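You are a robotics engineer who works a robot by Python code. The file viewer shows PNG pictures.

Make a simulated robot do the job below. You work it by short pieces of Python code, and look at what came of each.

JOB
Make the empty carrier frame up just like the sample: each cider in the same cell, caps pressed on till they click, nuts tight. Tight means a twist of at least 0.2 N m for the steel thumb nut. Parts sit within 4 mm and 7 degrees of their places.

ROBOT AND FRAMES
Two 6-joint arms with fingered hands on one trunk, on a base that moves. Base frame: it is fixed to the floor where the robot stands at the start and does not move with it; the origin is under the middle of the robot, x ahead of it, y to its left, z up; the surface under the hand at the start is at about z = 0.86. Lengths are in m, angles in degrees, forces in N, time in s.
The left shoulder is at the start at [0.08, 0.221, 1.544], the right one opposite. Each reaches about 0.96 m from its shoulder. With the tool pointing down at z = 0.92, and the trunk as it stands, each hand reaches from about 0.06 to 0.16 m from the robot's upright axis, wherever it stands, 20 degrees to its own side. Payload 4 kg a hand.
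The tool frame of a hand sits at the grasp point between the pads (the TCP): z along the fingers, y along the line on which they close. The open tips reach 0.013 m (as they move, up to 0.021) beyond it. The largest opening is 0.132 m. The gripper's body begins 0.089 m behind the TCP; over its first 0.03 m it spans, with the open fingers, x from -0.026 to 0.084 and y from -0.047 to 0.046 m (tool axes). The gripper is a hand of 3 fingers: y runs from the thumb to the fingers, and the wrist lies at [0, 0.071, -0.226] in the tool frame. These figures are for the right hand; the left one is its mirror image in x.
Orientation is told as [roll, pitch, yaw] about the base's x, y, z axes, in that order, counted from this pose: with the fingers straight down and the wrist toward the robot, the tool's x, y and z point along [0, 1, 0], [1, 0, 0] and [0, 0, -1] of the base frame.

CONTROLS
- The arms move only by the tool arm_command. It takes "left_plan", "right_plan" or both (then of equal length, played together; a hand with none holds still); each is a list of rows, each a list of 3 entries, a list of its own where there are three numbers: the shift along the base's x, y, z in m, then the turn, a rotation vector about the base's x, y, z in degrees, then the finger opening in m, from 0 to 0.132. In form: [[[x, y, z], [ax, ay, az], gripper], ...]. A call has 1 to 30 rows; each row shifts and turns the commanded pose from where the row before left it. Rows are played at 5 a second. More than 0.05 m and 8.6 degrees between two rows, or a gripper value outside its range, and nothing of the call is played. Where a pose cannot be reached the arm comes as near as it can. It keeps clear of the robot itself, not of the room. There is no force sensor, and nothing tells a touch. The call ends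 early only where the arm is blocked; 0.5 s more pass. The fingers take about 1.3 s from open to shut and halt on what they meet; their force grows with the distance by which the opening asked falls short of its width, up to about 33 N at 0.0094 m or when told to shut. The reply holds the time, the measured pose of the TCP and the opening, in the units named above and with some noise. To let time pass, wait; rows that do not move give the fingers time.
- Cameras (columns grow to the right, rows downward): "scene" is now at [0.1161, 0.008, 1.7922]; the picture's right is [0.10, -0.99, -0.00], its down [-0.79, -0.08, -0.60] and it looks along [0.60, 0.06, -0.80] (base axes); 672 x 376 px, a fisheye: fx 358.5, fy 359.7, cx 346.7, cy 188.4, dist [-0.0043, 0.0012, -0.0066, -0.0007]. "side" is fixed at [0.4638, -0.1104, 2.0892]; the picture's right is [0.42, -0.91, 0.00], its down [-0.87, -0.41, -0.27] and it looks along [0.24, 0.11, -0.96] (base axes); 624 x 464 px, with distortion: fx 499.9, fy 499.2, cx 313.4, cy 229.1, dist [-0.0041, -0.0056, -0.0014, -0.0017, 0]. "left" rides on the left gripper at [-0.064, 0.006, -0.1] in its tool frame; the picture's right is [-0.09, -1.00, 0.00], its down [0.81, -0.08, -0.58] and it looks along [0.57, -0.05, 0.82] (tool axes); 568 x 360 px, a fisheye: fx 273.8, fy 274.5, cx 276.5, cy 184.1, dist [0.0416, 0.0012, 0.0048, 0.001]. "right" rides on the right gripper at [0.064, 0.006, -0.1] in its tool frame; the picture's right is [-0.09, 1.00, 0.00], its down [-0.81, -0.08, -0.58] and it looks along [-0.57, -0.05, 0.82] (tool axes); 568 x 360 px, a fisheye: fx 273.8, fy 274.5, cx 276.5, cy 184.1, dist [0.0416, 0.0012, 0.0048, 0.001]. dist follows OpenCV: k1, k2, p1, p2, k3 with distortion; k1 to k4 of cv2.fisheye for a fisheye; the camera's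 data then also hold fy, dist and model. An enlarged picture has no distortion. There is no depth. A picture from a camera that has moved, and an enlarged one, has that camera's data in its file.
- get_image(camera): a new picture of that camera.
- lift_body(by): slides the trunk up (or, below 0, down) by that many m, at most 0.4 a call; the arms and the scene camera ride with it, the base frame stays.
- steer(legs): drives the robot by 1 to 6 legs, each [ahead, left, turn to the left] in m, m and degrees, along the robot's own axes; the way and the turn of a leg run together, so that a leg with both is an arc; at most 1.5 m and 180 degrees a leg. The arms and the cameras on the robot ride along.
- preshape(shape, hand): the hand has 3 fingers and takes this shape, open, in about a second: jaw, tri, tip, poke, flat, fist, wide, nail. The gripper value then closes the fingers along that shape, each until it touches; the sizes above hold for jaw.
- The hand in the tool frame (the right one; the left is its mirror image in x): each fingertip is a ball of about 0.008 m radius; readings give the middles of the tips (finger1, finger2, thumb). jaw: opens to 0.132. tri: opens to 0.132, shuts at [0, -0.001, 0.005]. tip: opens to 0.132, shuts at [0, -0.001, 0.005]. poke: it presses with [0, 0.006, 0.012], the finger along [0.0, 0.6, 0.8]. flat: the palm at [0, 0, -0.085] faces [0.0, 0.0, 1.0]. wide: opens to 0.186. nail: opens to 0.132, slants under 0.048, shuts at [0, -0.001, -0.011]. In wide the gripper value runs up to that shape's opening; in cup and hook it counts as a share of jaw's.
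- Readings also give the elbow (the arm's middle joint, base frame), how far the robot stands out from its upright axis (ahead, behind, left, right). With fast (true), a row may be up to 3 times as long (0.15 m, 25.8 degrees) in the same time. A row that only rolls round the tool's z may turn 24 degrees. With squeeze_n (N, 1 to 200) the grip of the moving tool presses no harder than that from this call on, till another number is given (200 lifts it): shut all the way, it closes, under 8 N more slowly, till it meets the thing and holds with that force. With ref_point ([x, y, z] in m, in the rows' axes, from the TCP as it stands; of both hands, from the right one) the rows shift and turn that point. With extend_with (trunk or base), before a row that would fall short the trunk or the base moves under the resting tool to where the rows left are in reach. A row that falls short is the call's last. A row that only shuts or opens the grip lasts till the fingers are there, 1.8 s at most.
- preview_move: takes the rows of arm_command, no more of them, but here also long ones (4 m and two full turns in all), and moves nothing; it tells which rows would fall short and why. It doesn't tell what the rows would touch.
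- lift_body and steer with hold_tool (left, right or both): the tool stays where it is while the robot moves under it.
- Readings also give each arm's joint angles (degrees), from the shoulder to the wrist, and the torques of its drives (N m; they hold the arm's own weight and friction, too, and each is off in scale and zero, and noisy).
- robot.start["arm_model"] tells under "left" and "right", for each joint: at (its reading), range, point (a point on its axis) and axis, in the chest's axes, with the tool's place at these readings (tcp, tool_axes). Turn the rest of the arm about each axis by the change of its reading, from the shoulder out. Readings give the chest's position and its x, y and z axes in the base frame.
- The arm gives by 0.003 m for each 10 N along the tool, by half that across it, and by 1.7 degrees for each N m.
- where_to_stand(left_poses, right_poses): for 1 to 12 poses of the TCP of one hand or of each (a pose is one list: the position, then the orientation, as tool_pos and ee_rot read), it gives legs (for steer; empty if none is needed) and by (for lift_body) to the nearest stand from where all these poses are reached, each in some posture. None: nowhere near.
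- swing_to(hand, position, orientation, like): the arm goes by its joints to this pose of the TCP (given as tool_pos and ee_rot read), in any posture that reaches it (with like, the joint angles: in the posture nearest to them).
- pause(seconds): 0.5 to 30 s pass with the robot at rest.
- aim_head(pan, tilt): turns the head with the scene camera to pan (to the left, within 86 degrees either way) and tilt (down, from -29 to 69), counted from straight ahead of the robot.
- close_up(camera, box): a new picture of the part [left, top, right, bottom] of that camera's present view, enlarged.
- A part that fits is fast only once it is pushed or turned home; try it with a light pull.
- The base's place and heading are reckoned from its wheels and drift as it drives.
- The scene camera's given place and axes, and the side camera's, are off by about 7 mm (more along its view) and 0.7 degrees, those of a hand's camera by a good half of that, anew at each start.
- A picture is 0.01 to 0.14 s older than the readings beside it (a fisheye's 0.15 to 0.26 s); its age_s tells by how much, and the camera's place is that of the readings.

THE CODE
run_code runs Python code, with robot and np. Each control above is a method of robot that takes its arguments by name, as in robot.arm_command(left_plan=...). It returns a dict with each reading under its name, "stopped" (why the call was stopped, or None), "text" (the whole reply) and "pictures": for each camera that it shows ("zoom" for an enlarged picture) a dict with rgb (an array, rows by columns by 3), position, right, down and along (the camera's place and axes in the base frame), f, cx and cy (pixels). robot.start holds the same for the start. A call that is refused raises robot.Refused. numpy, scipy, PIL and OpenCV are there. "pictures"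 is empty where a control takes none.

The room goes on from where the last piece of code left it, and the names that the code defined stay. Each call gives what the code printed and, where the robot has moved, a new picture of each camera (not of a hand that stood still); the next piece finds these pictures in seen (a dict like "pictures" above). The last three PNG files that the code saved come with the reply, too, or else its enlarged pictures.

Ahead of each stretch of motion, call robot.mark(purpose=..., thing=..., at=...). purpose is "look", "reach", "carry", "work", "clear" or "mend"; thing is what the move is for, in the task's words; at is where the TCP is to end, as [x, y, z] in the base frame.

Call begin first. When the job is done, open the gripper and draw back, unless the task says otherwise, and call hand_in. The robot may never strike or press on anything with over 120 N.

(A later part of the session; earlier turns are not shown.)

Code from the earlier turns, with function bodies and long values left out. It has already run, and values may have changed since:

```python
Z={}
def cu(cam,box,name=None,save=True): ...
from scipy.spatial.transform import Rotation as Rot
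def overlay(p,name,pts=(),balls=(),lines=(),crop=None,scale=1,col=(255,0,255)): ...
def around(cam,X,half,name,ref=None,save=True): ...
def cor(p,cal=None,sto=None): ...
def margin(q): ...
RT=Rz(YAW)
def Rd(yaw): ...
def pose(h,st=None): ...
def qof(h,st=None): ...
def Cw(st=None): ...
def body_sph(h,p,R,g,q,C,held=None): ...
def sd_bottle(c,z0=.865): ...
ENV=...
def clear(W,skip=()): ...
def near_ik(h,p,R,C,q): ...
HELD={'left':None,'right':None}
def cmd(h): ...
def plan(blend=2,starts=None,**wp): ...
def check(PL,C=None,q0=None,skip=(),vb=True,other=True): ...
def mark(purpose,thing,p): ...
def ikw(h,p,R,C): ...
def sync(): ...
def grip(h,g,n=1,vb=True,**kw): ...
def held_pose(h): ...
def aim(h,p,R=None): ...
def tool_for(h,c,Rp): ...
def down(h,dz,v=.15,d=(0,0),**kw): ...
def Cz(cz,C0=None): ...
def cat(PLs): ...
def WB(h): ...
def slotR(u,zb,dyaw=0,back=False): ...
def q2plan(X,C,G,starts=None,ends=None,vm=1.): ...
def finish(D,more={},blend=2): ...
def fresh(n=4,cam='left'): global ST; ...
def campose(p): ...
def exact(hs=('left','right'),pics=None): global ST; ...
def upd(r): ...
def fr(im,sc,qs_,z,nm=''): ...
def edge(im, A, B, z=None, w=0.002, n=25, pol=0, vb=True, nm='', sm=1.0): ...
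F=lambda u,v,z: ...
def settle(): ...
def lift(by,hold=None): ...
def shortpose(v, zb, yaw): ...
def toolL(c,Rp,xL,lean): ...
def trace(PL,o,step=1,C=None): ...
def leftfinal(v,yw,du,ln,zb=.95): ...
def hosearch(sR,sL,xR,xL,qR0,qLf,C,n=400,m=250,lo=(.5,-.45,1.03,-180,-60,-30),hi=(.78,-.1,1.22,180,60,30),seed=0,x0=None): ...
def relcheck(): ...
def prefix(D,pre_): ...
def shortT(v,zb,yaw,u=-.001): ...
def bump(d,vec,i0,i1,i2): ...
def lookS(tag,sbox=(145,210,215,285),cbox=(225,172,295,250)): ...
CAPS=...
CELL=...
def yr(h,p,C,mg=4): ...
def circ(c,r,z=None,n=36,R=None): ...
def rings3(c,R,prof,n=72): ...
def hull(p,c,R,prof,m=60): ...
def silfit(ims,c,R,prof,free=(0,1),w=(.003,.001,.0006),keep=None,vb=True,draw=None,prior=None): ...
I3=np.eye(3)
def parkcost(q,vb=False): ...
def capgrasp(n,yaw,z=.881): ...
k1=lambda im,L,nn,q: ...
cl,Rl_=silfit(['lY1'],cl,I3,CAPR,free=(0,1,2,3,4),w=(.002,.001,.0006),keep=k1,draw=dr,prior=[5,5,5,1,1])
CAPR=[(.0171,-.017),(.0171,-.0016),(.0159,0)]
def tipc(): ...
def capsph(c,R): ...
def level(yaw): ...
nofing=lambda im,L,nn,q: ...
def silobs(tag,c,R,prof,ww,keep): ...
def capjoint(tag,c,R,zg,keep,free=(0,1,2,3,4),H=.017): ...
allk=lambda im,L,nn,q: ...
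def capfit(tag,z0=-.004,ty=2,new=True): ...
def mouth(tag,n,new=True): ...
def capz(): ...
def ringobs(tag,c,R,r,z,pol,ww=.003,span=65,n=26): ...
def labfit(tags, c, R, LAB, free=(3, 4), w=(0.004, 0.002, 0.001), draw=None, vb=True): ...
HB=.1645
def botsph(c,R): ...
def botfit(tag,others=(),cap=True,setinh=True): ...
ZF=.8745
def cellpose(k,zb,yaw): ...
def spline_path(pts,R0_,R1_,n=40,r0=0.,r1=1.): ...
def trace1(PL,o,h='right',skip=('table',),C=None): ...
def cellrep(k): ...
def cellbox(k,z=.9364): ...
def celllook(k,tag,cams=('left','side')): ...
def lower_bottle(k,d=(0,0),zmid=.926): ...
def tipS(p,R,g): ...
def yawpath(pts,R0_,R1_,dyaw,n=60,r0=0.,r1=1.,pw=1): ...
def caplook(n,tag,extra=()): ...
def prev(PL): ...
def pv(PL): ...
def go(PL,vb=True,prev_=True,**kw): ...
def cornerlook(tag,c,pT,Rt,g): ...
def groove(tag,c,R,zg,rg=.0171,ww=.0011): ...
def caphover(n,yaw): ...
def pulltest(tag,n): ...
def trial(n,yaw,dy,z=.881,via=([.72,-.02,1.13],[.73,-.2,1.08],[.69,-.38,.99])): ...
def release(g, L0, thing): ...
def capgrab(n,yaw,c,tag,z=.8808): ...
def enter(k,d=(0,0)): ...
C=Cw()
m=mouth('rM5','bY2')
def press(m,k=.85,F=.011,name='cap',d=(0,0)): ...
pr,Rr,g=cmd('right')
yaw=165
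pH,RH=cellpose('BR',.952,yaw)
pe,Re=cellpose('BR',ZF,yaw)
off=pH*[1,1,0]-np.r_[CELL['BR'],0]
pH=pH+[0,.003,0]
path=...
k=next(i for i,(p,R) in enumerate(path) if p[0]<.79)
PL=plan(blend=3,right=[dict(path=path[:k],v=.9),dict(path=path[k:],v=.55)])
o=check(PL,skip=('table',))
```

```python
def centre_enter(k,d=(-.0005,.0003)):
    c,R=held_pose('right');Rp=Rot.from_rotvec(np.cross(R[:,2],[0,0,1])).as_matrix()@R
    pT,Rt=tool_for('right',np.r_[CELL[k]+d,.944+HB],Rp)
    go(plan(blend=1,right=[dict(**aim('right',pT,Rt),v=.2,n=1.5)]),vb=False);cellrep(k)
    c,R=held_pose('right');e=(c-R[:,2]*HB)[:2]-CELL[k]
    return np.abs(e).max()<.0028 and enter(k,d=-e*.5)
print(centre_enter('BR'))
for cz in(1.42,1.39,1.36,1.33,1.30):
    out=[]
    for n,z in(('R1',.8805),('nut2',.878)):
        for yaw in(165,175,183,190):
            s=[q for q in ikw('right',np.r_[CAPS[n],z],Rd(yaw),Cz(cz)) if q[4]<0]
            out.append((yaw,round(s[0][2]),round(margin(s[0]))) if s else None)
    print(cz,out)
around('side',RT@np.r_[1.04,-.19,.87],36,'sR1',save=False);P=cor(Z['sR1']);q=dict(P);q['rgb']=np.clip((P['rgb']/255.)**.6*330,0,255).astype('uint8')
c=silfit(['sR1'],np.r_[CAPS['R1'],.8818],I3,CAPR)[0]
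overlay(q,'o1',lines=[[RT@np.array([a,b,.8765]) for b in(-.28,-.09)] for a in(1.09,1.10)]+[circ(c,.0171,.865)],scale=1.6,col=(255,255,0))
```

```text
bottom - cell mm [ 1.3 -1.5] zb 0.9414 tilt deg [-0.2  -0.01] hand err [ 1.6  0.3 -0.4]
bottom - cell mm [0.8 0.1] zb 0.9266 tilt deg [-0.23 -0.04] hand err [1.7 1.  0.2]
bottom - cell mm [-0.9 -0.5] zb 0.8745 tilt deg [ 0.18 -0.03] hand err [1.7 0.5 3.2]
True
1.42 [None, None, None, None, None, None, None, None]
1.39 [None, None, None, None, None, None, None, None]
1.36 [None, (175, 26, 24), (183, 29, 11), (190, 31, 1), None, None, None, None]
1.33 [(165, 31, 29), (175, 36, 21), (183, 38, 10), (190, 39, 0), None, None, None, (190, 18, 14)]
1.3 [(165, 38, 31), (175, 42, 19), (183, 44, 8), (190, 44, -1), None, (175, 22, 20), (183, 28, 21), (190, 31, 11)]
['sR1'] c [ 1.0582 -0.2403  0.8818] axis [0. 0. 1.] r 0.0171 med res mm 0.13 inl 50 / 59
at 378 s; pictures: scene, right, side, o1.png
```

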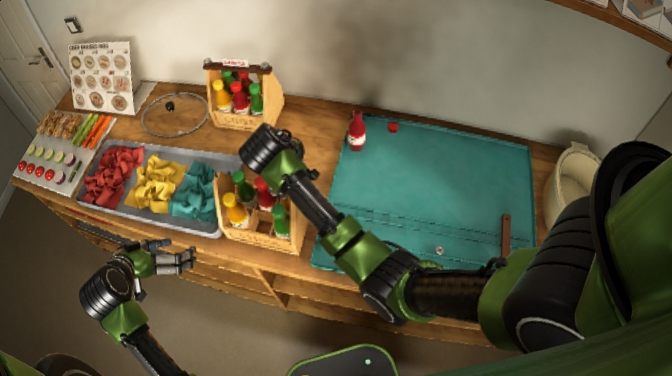

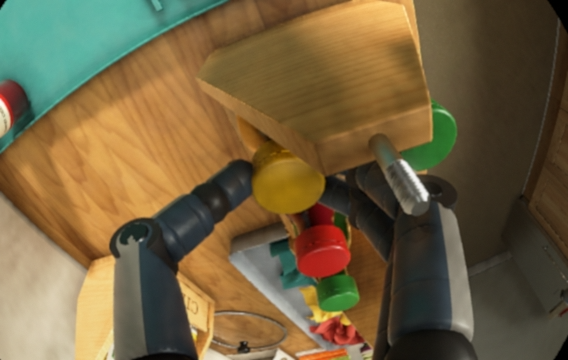

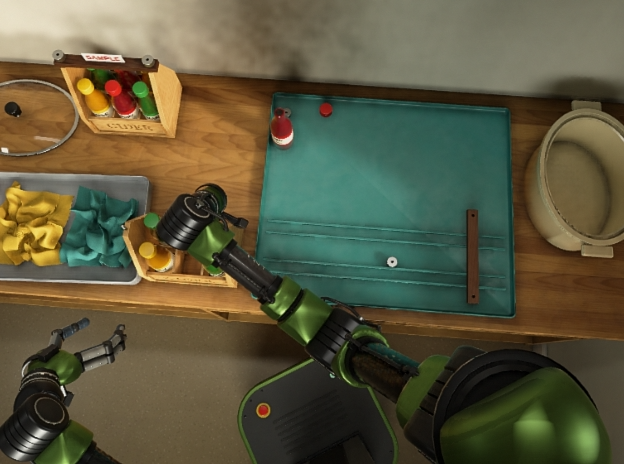

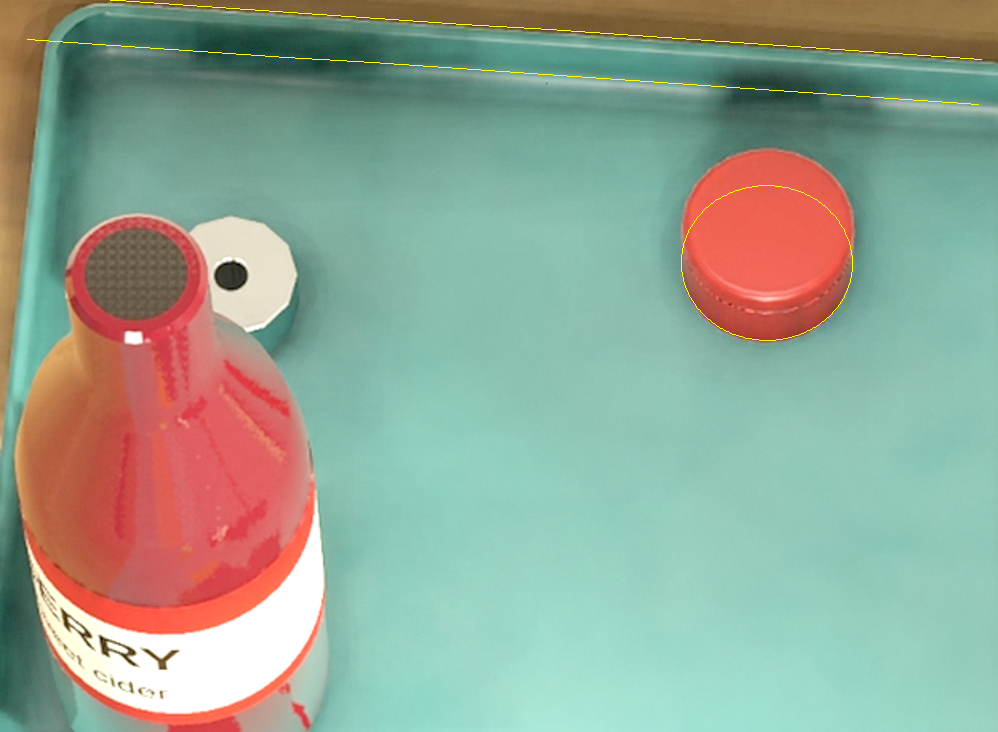

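```python
ENV['BR']=sd_bottle(CELL['BR'],ZF);HELD['right']=None;CAPS['R1']=tuple(c[:2])
C=Cw();pr,Rr,_=cmd('right');pUp=pr+[.001,.001,.05];DZ=.217
pg,Rg=capgrasp('R1',166);pHv=pg+[0,0,.036];pTop=pHv+[0,0,DZ]
path=yawpath([pUp,[.71,-.02,1.115],[.80,-.085,1.13],[.93,-.17,1.133],pTop],Rr,Rg,0)
PL=plan(blend=2,starts={'right':(pr,Rr,.040)},right=[dict(p=pUp,g=.040,v=.8),dict(path=path,g=.042)]);L=PL['right']
o=check(PL,skip=('table',));trace1(PL,o);print(pv(PL))
for h,(p,R,g),q in(('right',L[-1],o['right']['q']),('left',cmd('left'),qof('left'))):
    W=body_sph(h,p,R,g,q,C);print(h,[clear(W-[0,0,d,0]) for d in(0,.1,DZ,DZ+.04)])
print([x.cell_contents for x in ENV['shelf'].__closure__],[x.cell_contents for x in ENV['bracket'].__closure__])
```

```text
right rows 14 margin (17.9, 4.0, 'j4') clear (0.0019, 'FR', 5, 0.0) maxstep 11 q [  12.   56.   40.  -23.  -62. -143.]
arm-arm [ 0.2052  5.     28.      0.    ]
0 [ 0.672 -0.019  1.03 ] yaw 165 g 0.040 1.9 FR 5 zmin 1.016
1 [ 0.672 -0.019  1.04 ] yaw 165 g 0.040 3.6 BR 15 zmin 1.025
2 [ 0.675 -0.018  1.065] yaw 165 g 0.040 14.3 wallR 5 zmin 1.050
3 [ 0.693 -0.019  1.097] yaw 165 g 0.040 19.3 wallR 7 zmin 1.083
4 [ 0.725 -0.03   1.119] yaw 165 g 0.040 43.8 wallR 6 zmin 1.105
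5 [ 0.76  -0.053  1.128] yaw 165 g 0.040 77.0 wallR 5 zmin 1.114
6 [ 0.795 -0.08   1.13 ] yaw 165 g 0.041 112.3 wallR 5 zmin 1.116
7 [ 0.83  -0.107  1.131] yaw 165 g 0.041 120.9 bR2 23 zmin 1.117
8 [ 0.867 -0.132  1.131] yaw 166 g 0.041 99.2 bR2 23 zmin 1.118
9 [ 0.905 -0.155  1.132] yaw 166 g 0.041 87.7 shelf 28 zmin 1.119
10 [ 0.943 -0.177  1.133] yaw 166 g 0.041 59.2 shelf 28 zmin 1.120
11 [ 0.982 -0.199  1.134] yaw 166 g 0.042 38.0 shelf 28 zmin 1.121
12 [ 1.021 -0.22   1.134] yaw 166 g 0.042 30.7 shelf 28 zmin 1.121
13 [ 1.049 -0.235  1.134] yaw 166 g 0.042 25.6 bracket 27 zmin 1.121
14 [ 1.059 -0.241  1.134] yaw 166 g 0.042 17.5 bracket 28 zmin 1.122
True
right [(0.017510872995255944, 'bracket', 28), (0.018805257424131736, 'wall', 19), (0.018805257424131736, 'wall', 19), (1.734723475976807e-16, 'table', 7)]
left [(0.16438825358052883, 'FL', 23), (0.11349956150192478, 'bin', 23), (0.07366848973553314, 'table', 23), (0.07305715869464086, 'table', 23)]
[array([[1., 0., 0.],
       [0., 1., 0.],
       [0., 0., 1.]]), array([1.05, 0.2 , 1.48]), array([0.1 , 1.  , 0.04])] [array([[1., 0., 0.],
       [0., 1., 0.],
       [0., 0., 1.]]), array([ 1.1  , -0.196,  1.42 ]), array([0.045, 0.012, 0.06 ])]
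at 378 s; pictures: scene, side
```

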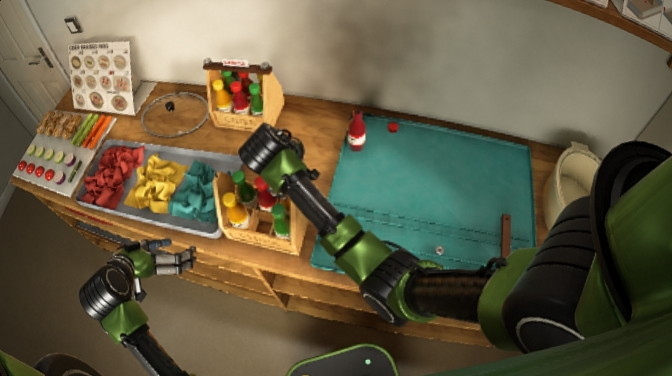

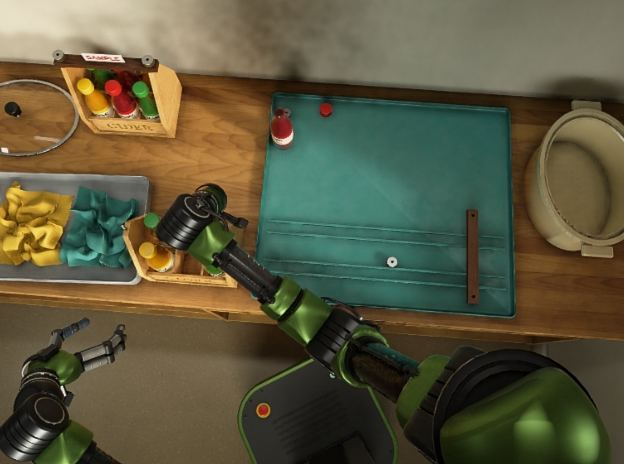

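```python
pTop=np.array([1.013,-.242,.925+DZ-.006])
path=yawpath([pUp,[.71,-.02,1.115],[.80,-.09,1.13],[.91,-.17,1.134],pTop],Rr,Rg,0)
PL=plan(blend=2,starts={'right':(pr,Rr,.040)},right=[dict(p=pUp,g=.040,v=.8),dict(path=path,g=.042)]);L=PL['right']
o=check(PL,skip=('table',));W=body_sph('right',*L[-1],o['right']['q'],C);cl=[clear(W-[0,0,d,0]) for d in(0,.05,.1,.15,DZ)];print(cl);assert min(cl)[0]>.025
release(.04,L[:3],'apple cider')
mark('reach','red cap',pg)
go({'right':L[2:]},vb=False)
lift(-DZ);sync();C=Cw()
c=caplook('R1','rR1')
```

```text
right rows 13 margin (17.8, 4.0, 'j4') clear (0.0019, 'FR', 5, 0.0) maxstep 7 q [  11.   45.   61.  -22.  -72. -146.]
arm-arm [ 0.2052  5.     28.      0.    ]
[(0.029222144182679127, 'shelf', 28), (0.06499333987547827, 'wall', 19), (0.06393521682833904, 'bR2', 13), (0.05404315560167391, 'bR2', 13), (0.024582732019227546, 'R1', 23)]
Traceback (most recent call last):
  File "code249", line 4, in <module>
    o=check(PL,skip=('table',));W=body_sph('right',*L[-1],o['right']['q'],C);cl=[clear(W-[0,0,d,0]) for d in(0,.05,.1,.15,DZ)];print(cl);assert min(cl)[0]>.025
                                                                                                                                                ^^^^^^^^^^^^^^^
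AssertionError
at 378 s; pictures: none, as the robot has not moved
```

```python
release(.04,L[:3],'apple cider')
mark('reach','red cap',pg)
go({'right':L[2:]},vb=False)
lift(-DZ);sync();C=Cw()
c=caplook('R1','rR1')
def rimlook(tag,c,pT,Rt,g):
    cu('right',[150,40,370,260],tag,False);P=cor(Z[tag]);q=dict(P);q['rgb']=np.clip((P['rgb']/255.)**.6*330,0,255).astype('uint8');W=tipS(pT,Rt,g)
    overlay(q,'o2',lines=[[RT@np.array([1.0965,c[1]+b,.8765]) for b in(-.05,.05)],circ(c,.0171,.865)],balls=[(RT@w[:3],w[3]) for w in W if w[3]<.0081],scale=1.8,col=(255,255,0))
rimlook('rR1w',c,pg+np.r_[c[:2]-CAPS['R1'],0],Rg,.042)
```

```text
chest moved [-0.0013 -0.0001 -0.2156] [-0.578, 0.262]
left p [0.4291 0.1528 0.8899] yaw -100.9 z [ 0.641 -0.296 -0.709] err mm [-0.2  1.1  2.3] deg [-0.1  0.  -0.1] g 0.0697 q [  24.7  -16.7  131.9   17.2  -72.  -134.2]
right p [ 1.012  -0.2422  0.9186] yaw 166.0 z [-0.001 -0.    -1.   ] err mm [-1.  -0.2 -0.4] deg [-0.  0.  0.] g 0.0414 q [  11.    44.6   62.2  -21.8  -73.2 -146.2]
['rR1'] c [ 1.0576 -0.2389  0.8818] axis [0. 0. 1.] r 0.0171 med res mm 0.09 inl 39 / 46
cap moved by [-0.6  1.5  0. ]
at 386 s; pictures: scene, right, left, side, o1.png, o2.png
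```

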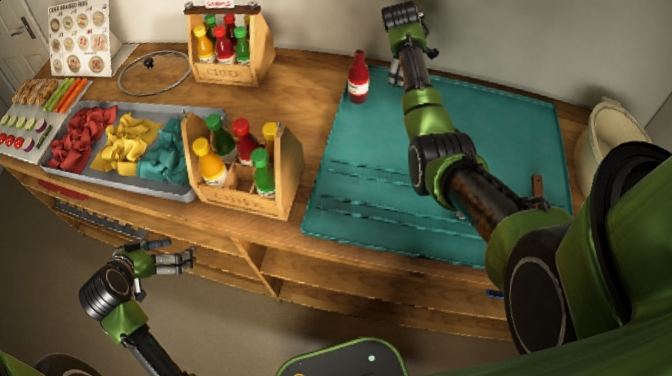

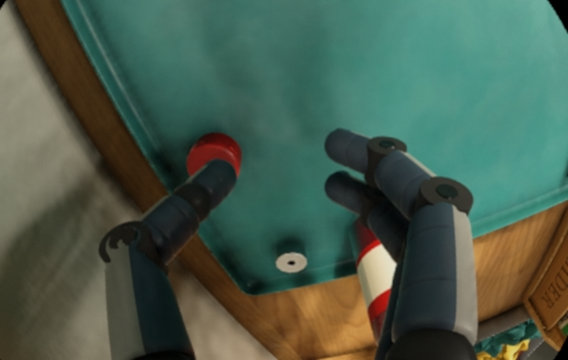

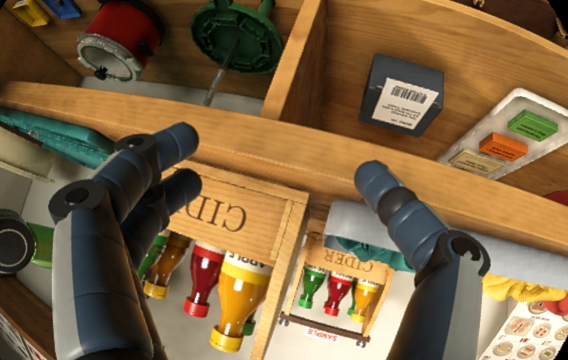

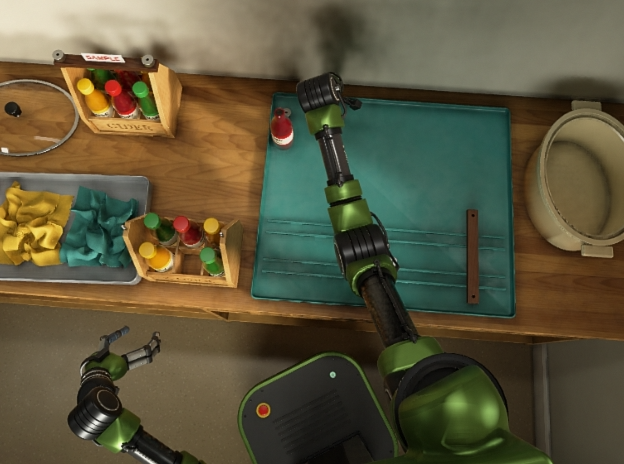

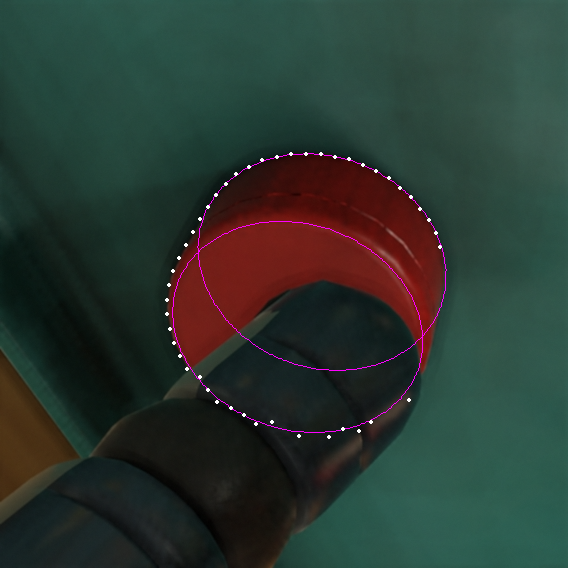

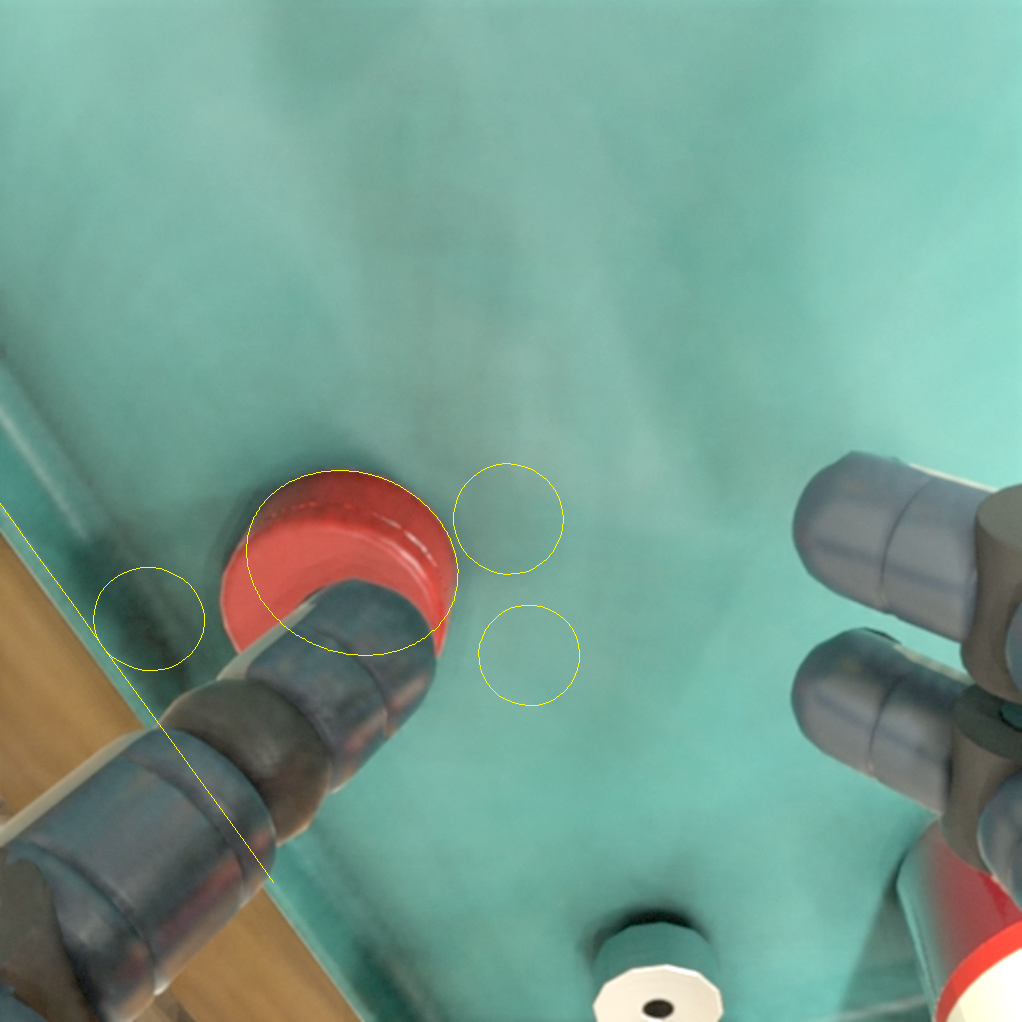

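```python
cu('right',[262,232,322,292],'rN2',False);overlay(cor(Z['rN2']),'o2',scale=1.5)
CAPS['R1']=tuple(c[:2]);pg=np.r_[CAPS['R1'],.8805]+Rg[:,1]*.001
a=aim('right',pg+[0,0,.024],Rg)
go(plan(blend=2,right=[dict(p=a['p']+[-.004,0,.008],R=a['R'],v=.6),dict(p=a['p'],v=.35)]),vb=False)
print('off',pose('right')[0]-pg)
a=aim('right',pg,Rg);a['p'][2]=pg[2]
go(plan(blend=1,right=[dict(p=a['p'],R=a['R'],v=.25)]),vb=False);d=pose('right')[0]-pg;print('off',d)
if d[2]<.003 and np.linalg.norm(d[:2])<.004:
    grip('right',0,squeeze_n=33,vb=False);settle();capfit('rH16');capz();ENV.pop('R1',None)
```

```text
off [ 0.0014 -0.0009  0.0244]
off [-0.0011  0.0026  0.0001]
rH16 c [ 1.0526 -0.2364  0.8857] axis [-0.05   0.052  0.997] zg -0.0049 n 46 24 med 0.068
tips centre [0.0005 0.0028] r 0.0217 tx 0.016 | top in tool [ 0.0011  0.003  -0.0049] axis [-0.037  0.064 -0.997] mid [0.0014 0.0024 0.004 ]
   cap top [ 1.0526 -0.2364  0.8857] axis [-0.05   0.052  0.997] hand err mm [-0.6  1.4  0.2] g 0.0278 torques [-0.4 24.9 -1.2  7.7 -0.3  0.6 -0.2]
at 391 s; pictures: scene, right, side, o2.png, o1.png
```

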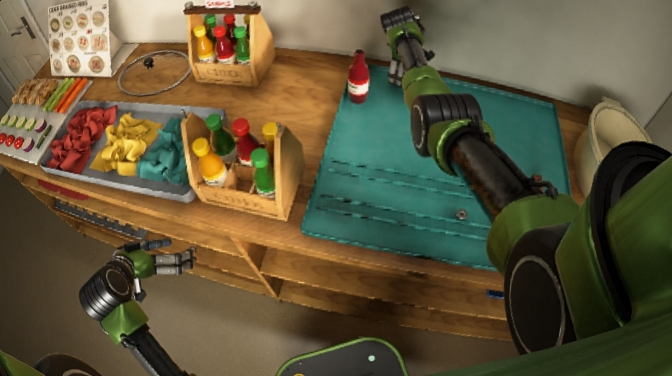

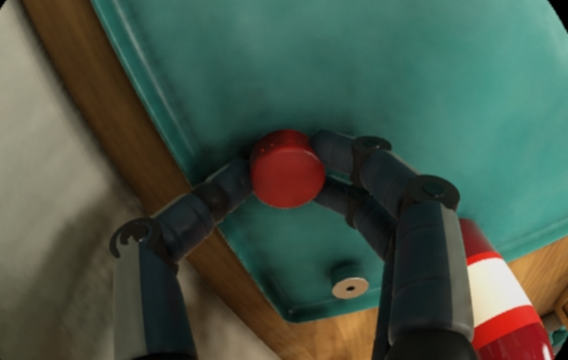

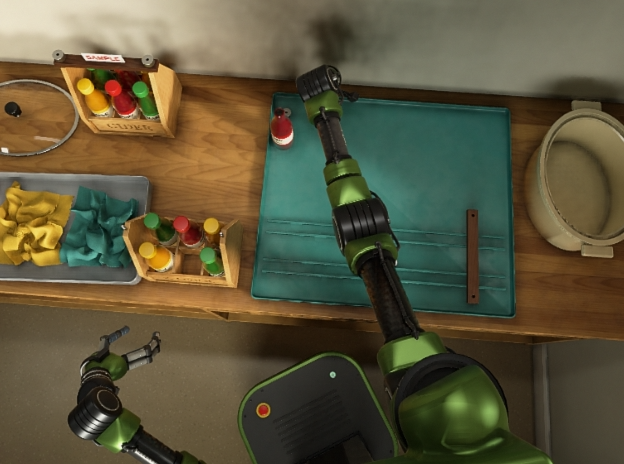

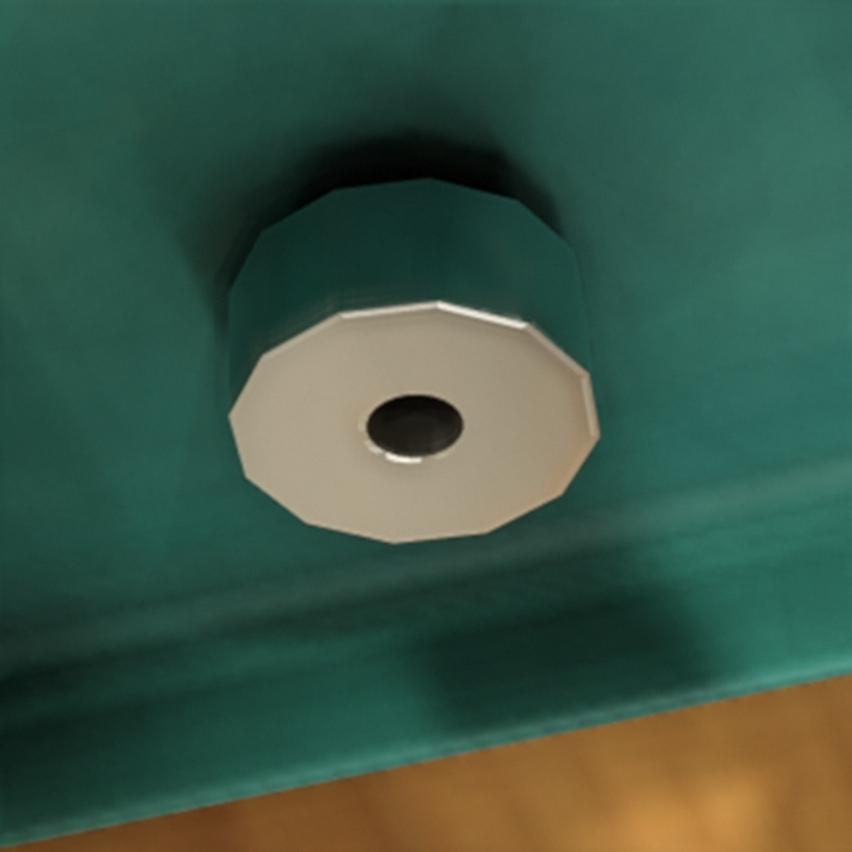

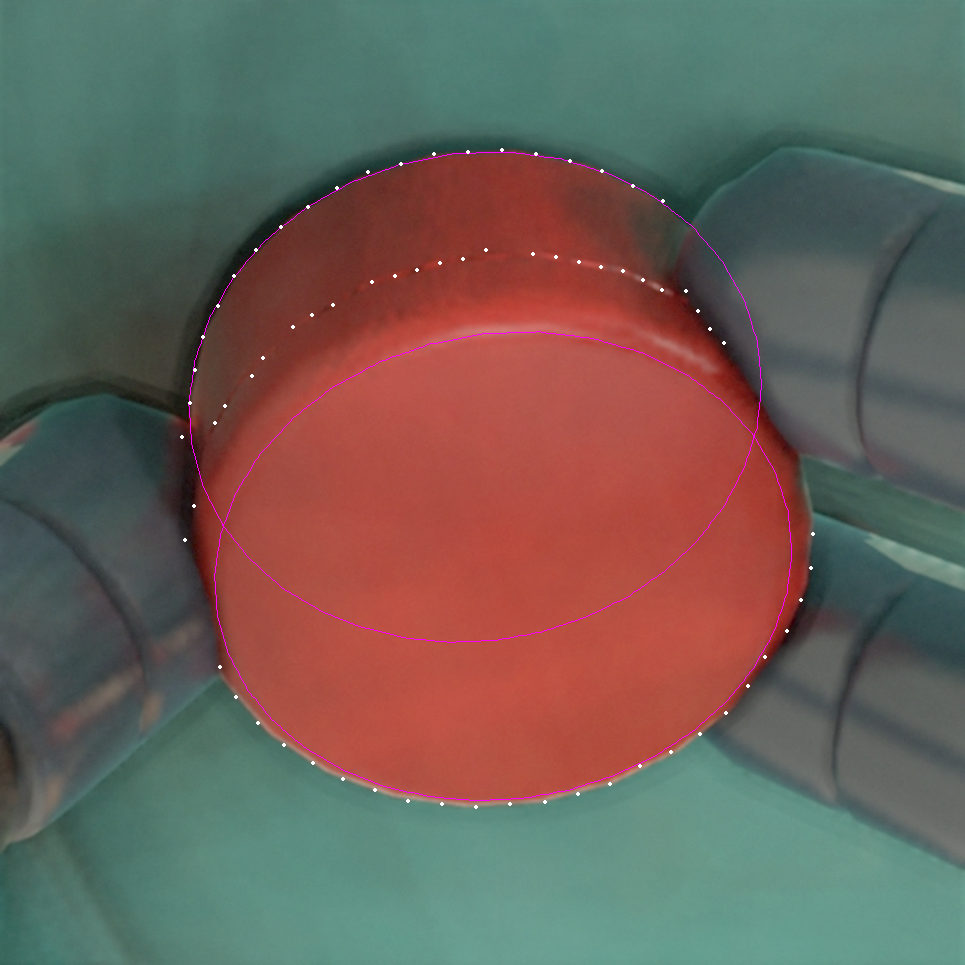

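```python
W=WB('right');print([clear(W+[0,0,d,0],('table',)) for d in(.0,.1,.18,DZ)])
pH,RH=caphover('bR2',164)
mark('carry','red cap',pH-[0,0,.057])
lift(DZ);sync();C=Cw()
pr,Rr,g=cmd('right')
PL=plan(blend=2,right=[dict(p=pH+[.02,-.02,.008],R=RH,v=.8),dict(p=pH,v=.6)])
o=check(PL,skip=('table',));ok=pv({'right':PL['right']+[(pH-[0,0,.072],RH,0)]});print(ok,near_ik('right',pH-[0,0,.07],RH,C,o['right']['q']))
assert ok and o['right']['cl'][0]>.015
go(PL,prev_=False);settle()
capfit('rH17');m=mouth('rM6','bR2')
```

```text
[(0.031192297715651116, 'wall', 19), (0.031192297715651116, 'wall', 19), (0.031192297715651116, 'wall', 19), (0.029437190330108776, 'bracket', 28)]
chest moved [ 0.0019 -0.0007  0.2149] [-0.795, 0.045]
left p [0.4283 0.1526 1.1065] yaw -100.8 z [ 0.642 -0.295 -0.707] err mm [-1.   0.9  1.9] deg [-0.1 -0.1 -0. ] g 0.0697 q [  24.7  -16.8  132.1   17.2  -72.  -134.2]
right p [ 1.0556 -0.2374  1.0967] yaw 165.9 z [-0.003 -0.    -1.   ] err mm [-0.7  0.1 -0.8] deg [-0.   0.4 -0. ] g 0.0277 q [  11.8   54.8   36.3  -24.2  -58.4 -140.2]
right rows 7 margin (25.0, 0.5, 'j2') clear (0.0294, 'bracket', 28, 0.0) maxstep 4 q [   1.   45.   53.  -25.  -71. -132.]
arm-arm [ 0.3404 40.     48.      7.    ]
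True [   1.4172   46.9776   37.7757  -27.6962  -59.4004 -125.1376]
right p [ 0.9623 -0.1315  1.0835] yaw 164.1 z [-0.05   0.052 -0.997] err mm [-1.9  2.2  1.4] deg [-0.1 -0.1 -0. ] g 0.0271 q [   1.3   45.    53.1  -25.2  -71.4 -131.5]
rH17 c [ 0.9612 -0.1321  1.0876] axis [ 0.051 -0.03   0.998] zg -0.0049 n 48 26 med 0.059
tips centre [-0.      0.0009] r 0.0219 tx 0.012 | top in tool [ 0.0007  0.0013 -0.004 ] axis [-0.022  0.006 -1.   ] mid [0.0009 0.0012 0.005 ]
['rM6'] c [ 0.9613 -0.1325  1.0252] axis [0. 0. 1.] r 0.0088 med res mm 0.06 inl 42 / 42
mouth [ 0.9613 -0.1325  1.0252] vs stored mm [-0.   1.6  0. ] | cap bottom - mouth mm [-0.9  1.  45.4] cap axis [ 0.051 -0.03   0.998]
at 397 s; pictures: scene, right, left, side, o1.png, o2.png
```

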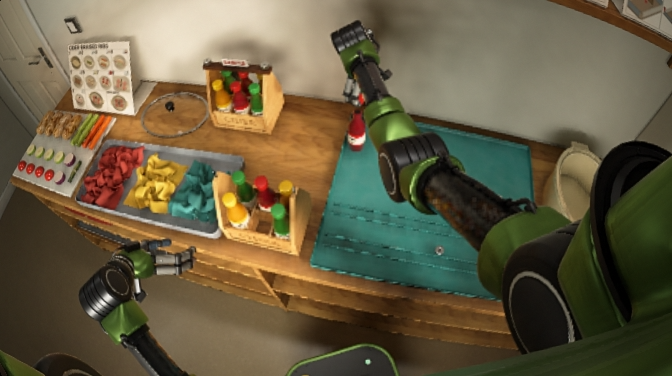

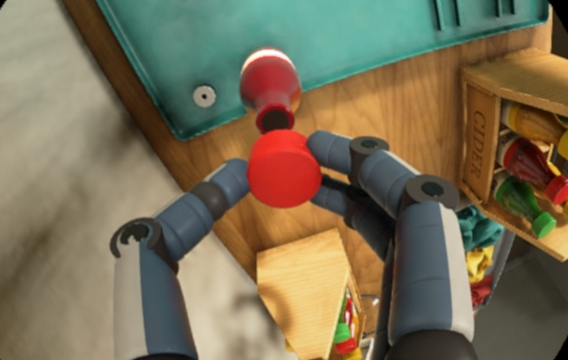

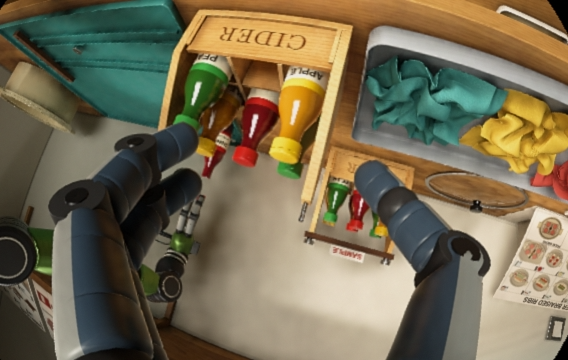

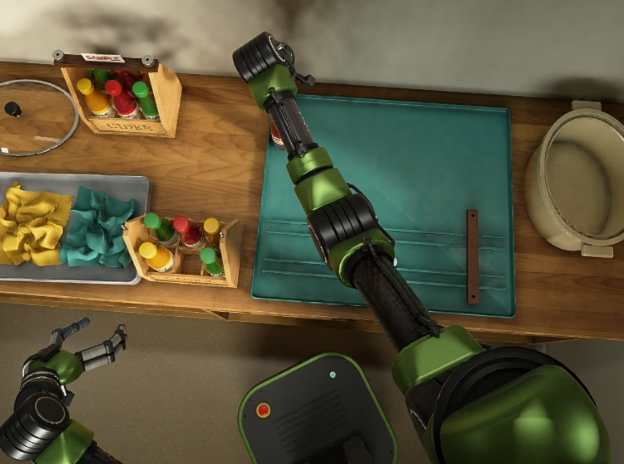

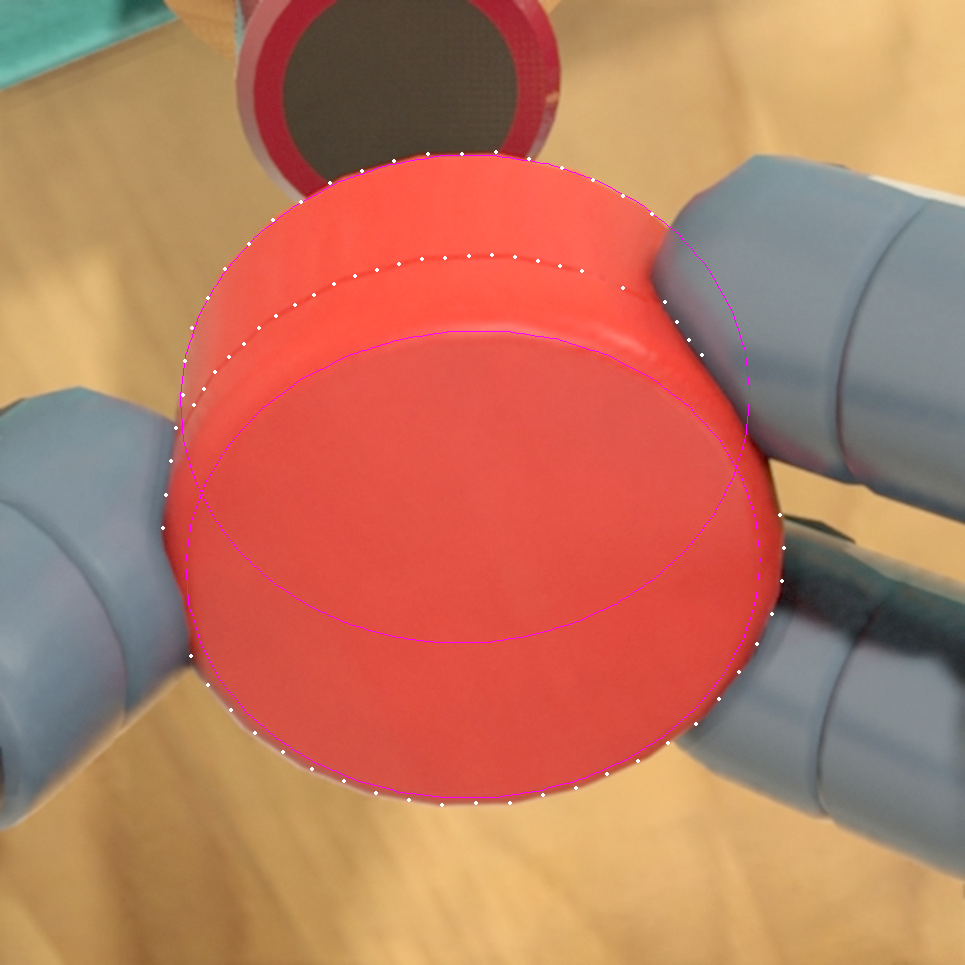

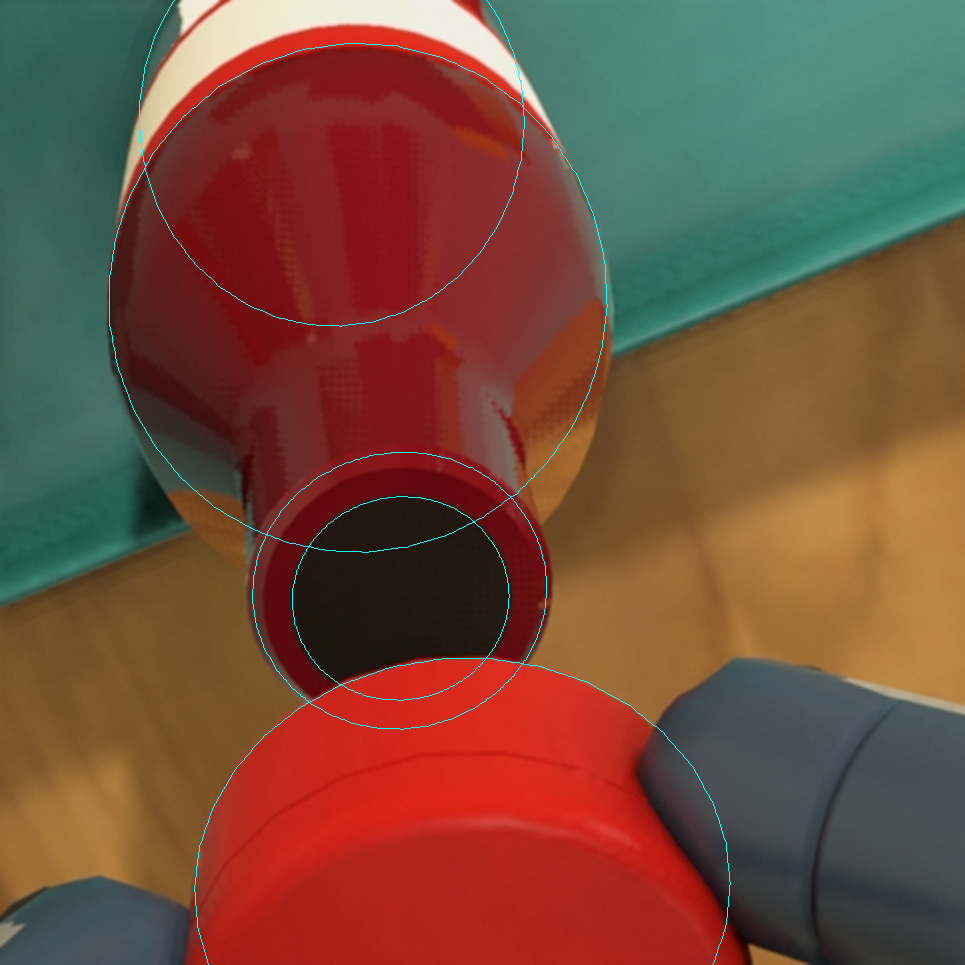

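```python
if press(m,name='red cap'):
    pulltest('B11','bR2')
```

```text
cap top [ 0.9614 -0.1343  1.0312] axis [0.004 0.001 1.   ] hand err mm [-1.5  0.2  1.6] g 0.0271 torques [-0.4 22.3 -1.   7.5 -0.6  0.6 -0.1]
   cap top [ 0.9613 -0.1335  1.0274] axis [-0.003 -0.002  1.   ] hand err mm [-1.6  1.  10.8] g 0.0279 torques [-0.5 12.  -0.8  1.1  0.5  0.5 -0. ]
   cap top [ 0.9615 -0.1341  1.0388] axis [0.004 0.    1.   ] hand err mm [-1.4  0.4 -1.6] g 0.0275 torques [-0.1 25.  -1.2  7.9 -0.7  0.6 -0.1]
rB11c c [ 0.96   -0.1337  1.0391] axis [-0.024  0.021  0.999] zg -0.0049 n 48 27 med 0.055
tips centre [0.0006 0.0027] r 0.0217 tx -0.064 | top in tool [ 0.0007  0.0028 -0.0044] axis [-0.034  0.038 -0.999] mid [0.001  0.0024 0.0046]
['rB11'] top [ 0.96   -0.1337  1.0391] axis [-0.0352  0.0278  0.999 ] bottom [ 0.9658 -0.1382  0.8748] LAB [ 0.0275 -0.0882 -0.1219] n [52] med 0.11
['scB11'] top [ 0.9607 -0.1332  1.0391] axis [-0.0352  0.0278  0.999 ] bottom [ 0.9665 -0.1378  0.8748] LAB [ 0.0275 -0.0895 -0.1241] n [46] med 0.03
in tool [ 0.0007  0.0028 -0.0044] [-0.0372  0.0511 -0.998 ]
['cB11h', 'rB11'] top [ 0.9601 -0.1334  1.0399] axis [-0.0352  0.0278  0.999 ] bottom [ 0.9659 -0.138   0.8756] LAB [ 0.0275 -0.0895 -0.1241] n [45, 52] med 0.07
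at 402 s; pictures: scene, right, side, o1.png, o2.png
```

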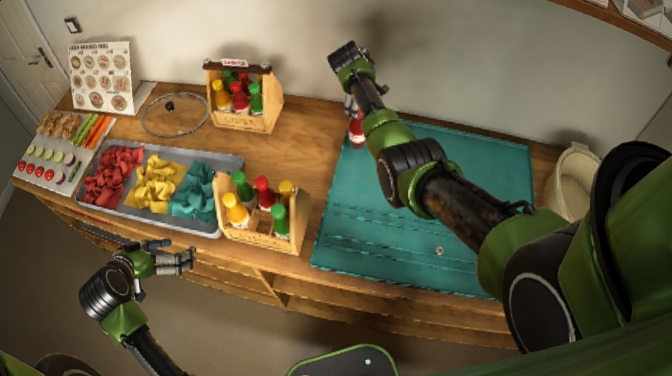

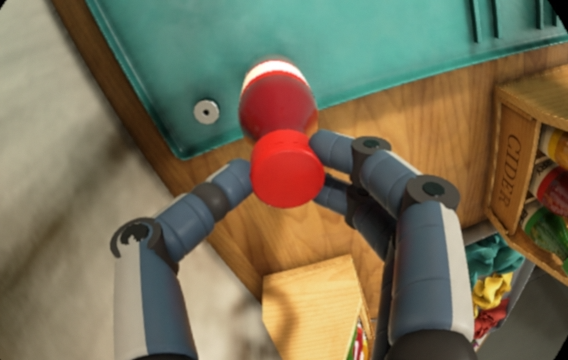

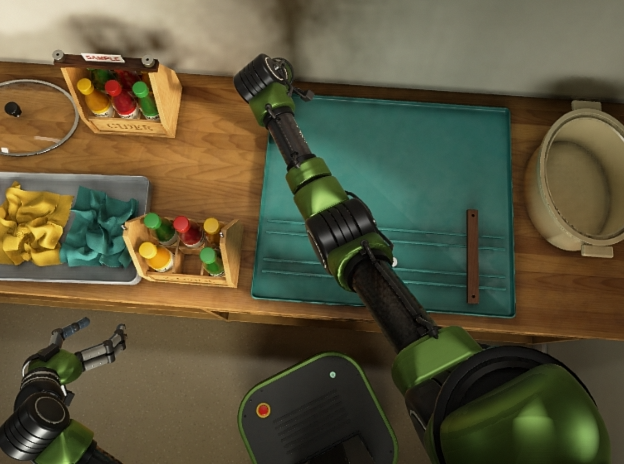

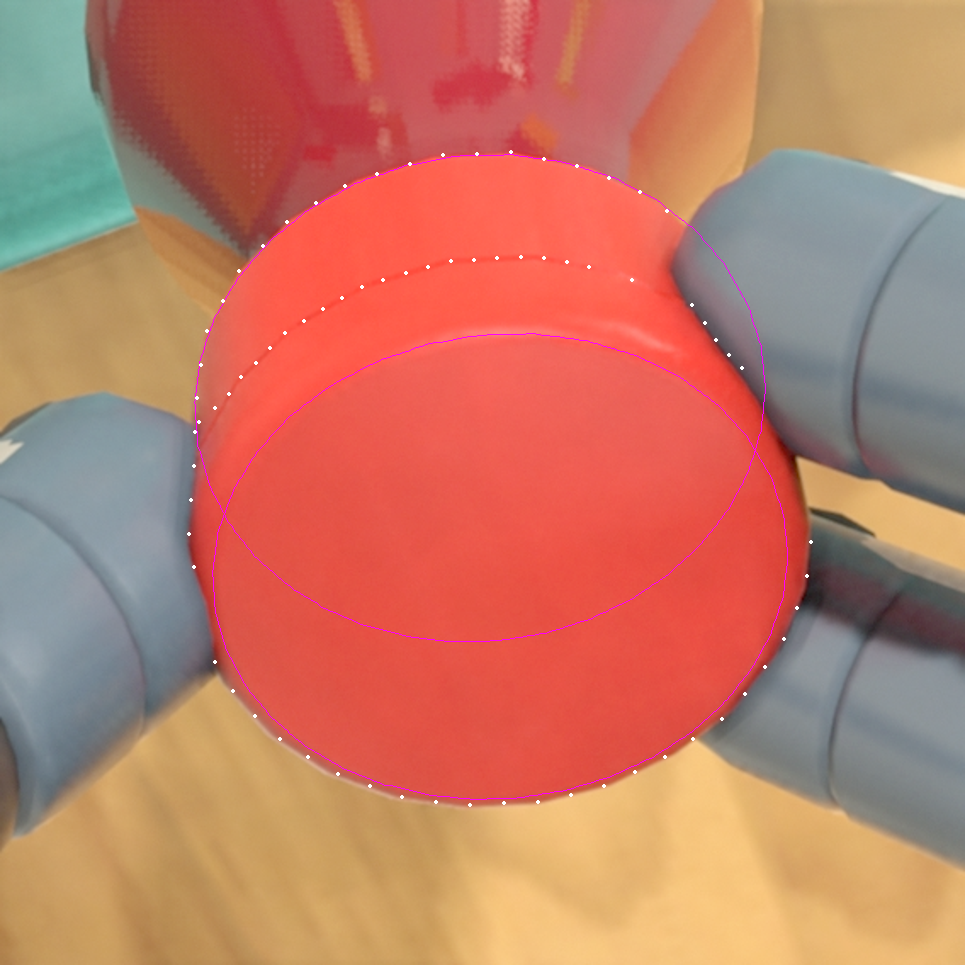

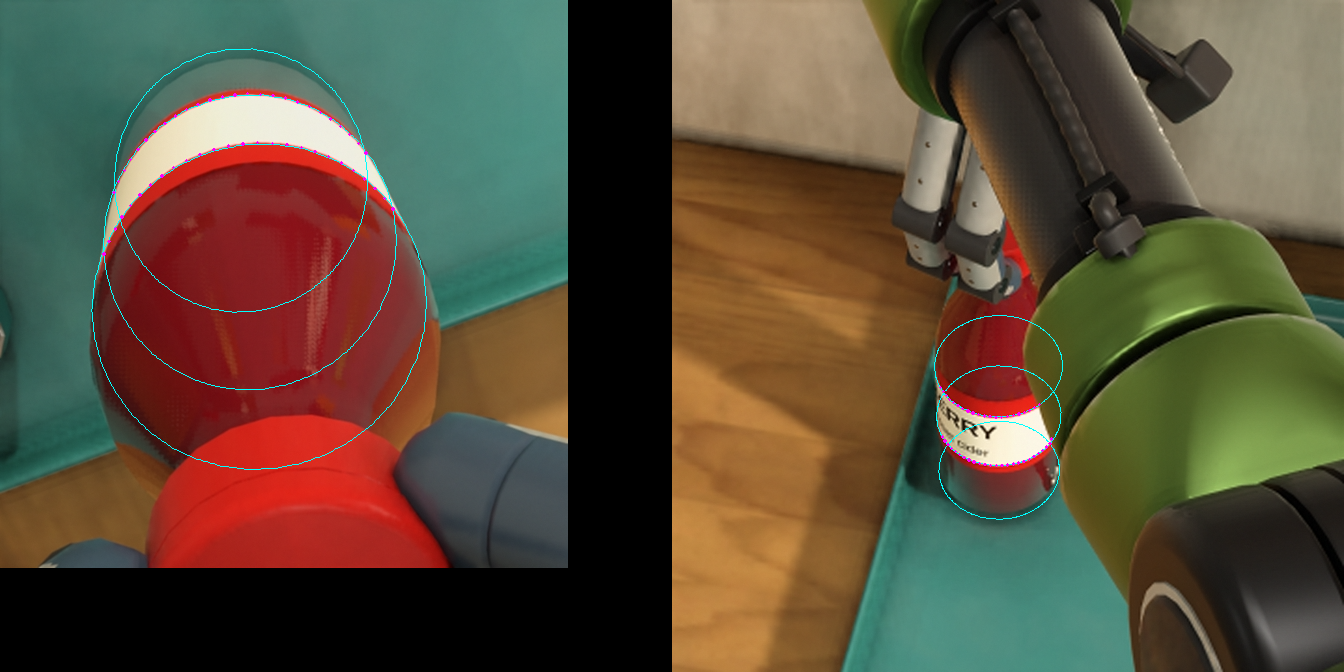

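```python
ENV.pop('bR2',None);C=Cw()
yaw=194
pr,Rr,g=cmd('right');pH,RH=cellpose('FM',.952,yaw);pe,Re=cellpose('FM',ZF,yaw);off=pH*[1,1,0]-np.r_[CELL['FM'],0];pH=pH+[0,-.002,0]
for g in(.027,.04): print(g,clear(body_sph('right',pe-[0,0,.002],Re,g,[q for q in ikw('right',pe,Re,C) if q[4]<0][0],C),('table',)))
pathF=yawpath([pr,pr+[-.02,-.003,.042],[.86,-.14,1.108],[.70,-.13,1.116],off+[.58,-.112,1.116],off+[.522,-.05,1.115],off+[.53,.018,1.115],off+[.565,.046,1.114],pH],Rr,RH,30,r1=.55,n=140)
k=next(i for i,(p,R) in enumerate(pathF) if p[0]<.58)
PLF=plan(blend=3,right=[dict(path=pathF[:k],v=.9),dict(path=pathF[k:],v=.6)])
o=check(PLF,skip=('table',));trace1(PLF,o);print(pv(PLF))
pathT=yawpath([pr,pr+[-.02,.005,.05],[.87,-.07,1.17],[.76,.02,1.222],off+[.68,.049,1.225],off+[.615,.05,1.218]],Rr,RH,30,r1=.7,n=100)
PLT=plan(blend=3,right=[dict(path=pathT,v=.9),dict(p=pH+[0,0,.08],v=.5),dict(p=pH,v=.6)])
o=check(PLT,skip=('table',));print(pv(PLT))
```

```text
0.027 (0.004446707455579985, 'BM', 20)
0.04 (0.00258025478515643, 'BM', 21)
right rows 22 margin (13.7, 15.0, 'j4') clear (0.0088, 'FR', 54, 21.5) maxstep 12 q [ -36.   24.   95.  -28.  -92. -134.]
arm-arm [ 0.0967  7.     12.     18.    ]
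0 [ 0.964 -0.134  1.036] yaw 164 g 0.000 30.7 nut2 40 zmin 0.874
1 [ 0.962 -0.135  1.043] yaw 165 g 0.000 34.8 nut2 40 zmin 0.881
2 [ 0.951 -0.136  1.06 ] yaw 166 g 0.000 51.4 nut2 40 zmin 0.897
3 [ 0.927 -0.138  1.081] yaw 169 g 0.000 82.5 nut2 40 zmin 0.919
4 [ 0.893 -0.139  1.099] yaw 173 g 0.000 119.2 shelf 28 zmin 0.937
5 [ 0.853 -0.139  1.108] yaw 176 g 0.000 135.8 wallR 48 zmin 0.945
6 [ 0.812 -0.138  1.112] yaw 179 g 0.000 101.4 wallR 46 zmin 0.950
7 [ 0.771 -0.135  1.114] yaw 183 g 0.000 72.9 wallR 46 zmin 0.952
8 [ 0.73  -0.132  1.115] yaw 186 g 0.000 52.6 wallR 44 zmin 0.953
9 [ 0.689 -0.129  1.116] yaw 189 g 0.000 45.7 wallR 54 zmin 0.954
10 [ 0.648 -0.125  1.116] yaw 192 g 0.000 41.3 wallR 56 zmin 0.954
11 [ 0.61  -0.117  1.116] yaw 194 g 0.000 33.5 wallR 56 zmin 0.954
12 [ 0.578 -0.105  1.116] yaw 194 g 0.000 21.9 wallR 44 zmin 0.954
13 [ 0.553 -0.088  1.116] yaw 194 g 0.000 12.2 wallR 42 zmin 0.954
14 [ 0.536 -0.067  1.115] yaw 194 g 0.000 13.3 wallR 40 zmin 0.953
15 [ 0.526 -0.042  1.115] yaw 194 g 0.000 20.1 wallR 38 zmin 0.953
16 [ 0.525 -0.016  1.115] yaw 194 g 0.000 28.2 FR 38 zmin 0.953
17 [0.531 0.009 1.115] yaw 194 g 0.000 24.7 FR 54 zmin 0.953
18 [0.547 0.03  1.115] yaw 194 g 0.000 18.1 slatF 38 zmin 0.953
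19 [0.568 0.043 1.114] yaw 194 g 0.000 14.0 FR 54 zmin 0.952
20 [0.589 0.049 1.113] yaw 194 g 0.000 10.2 FR 34 zmin 0.951
21 [0.603 0.05  1.112] yaw 194 g 0.000 9.0 FR 54 zmin 0.950
22 [0.608 0.05  1.112] yaw 194 g 0.000 8.8 FR 54 zmin 0.950
True
right rows 19 margin (12.2, 13.0, 'j4') clear (0.0088, 'FR', 54, 19.0) maxstep 8 q [ -36.   24.   95.  -28.  -92. -134.]
arm-arm [ 0.135  7.    11.    19.   ]
True
at 402 s; pictures: scene, side
```

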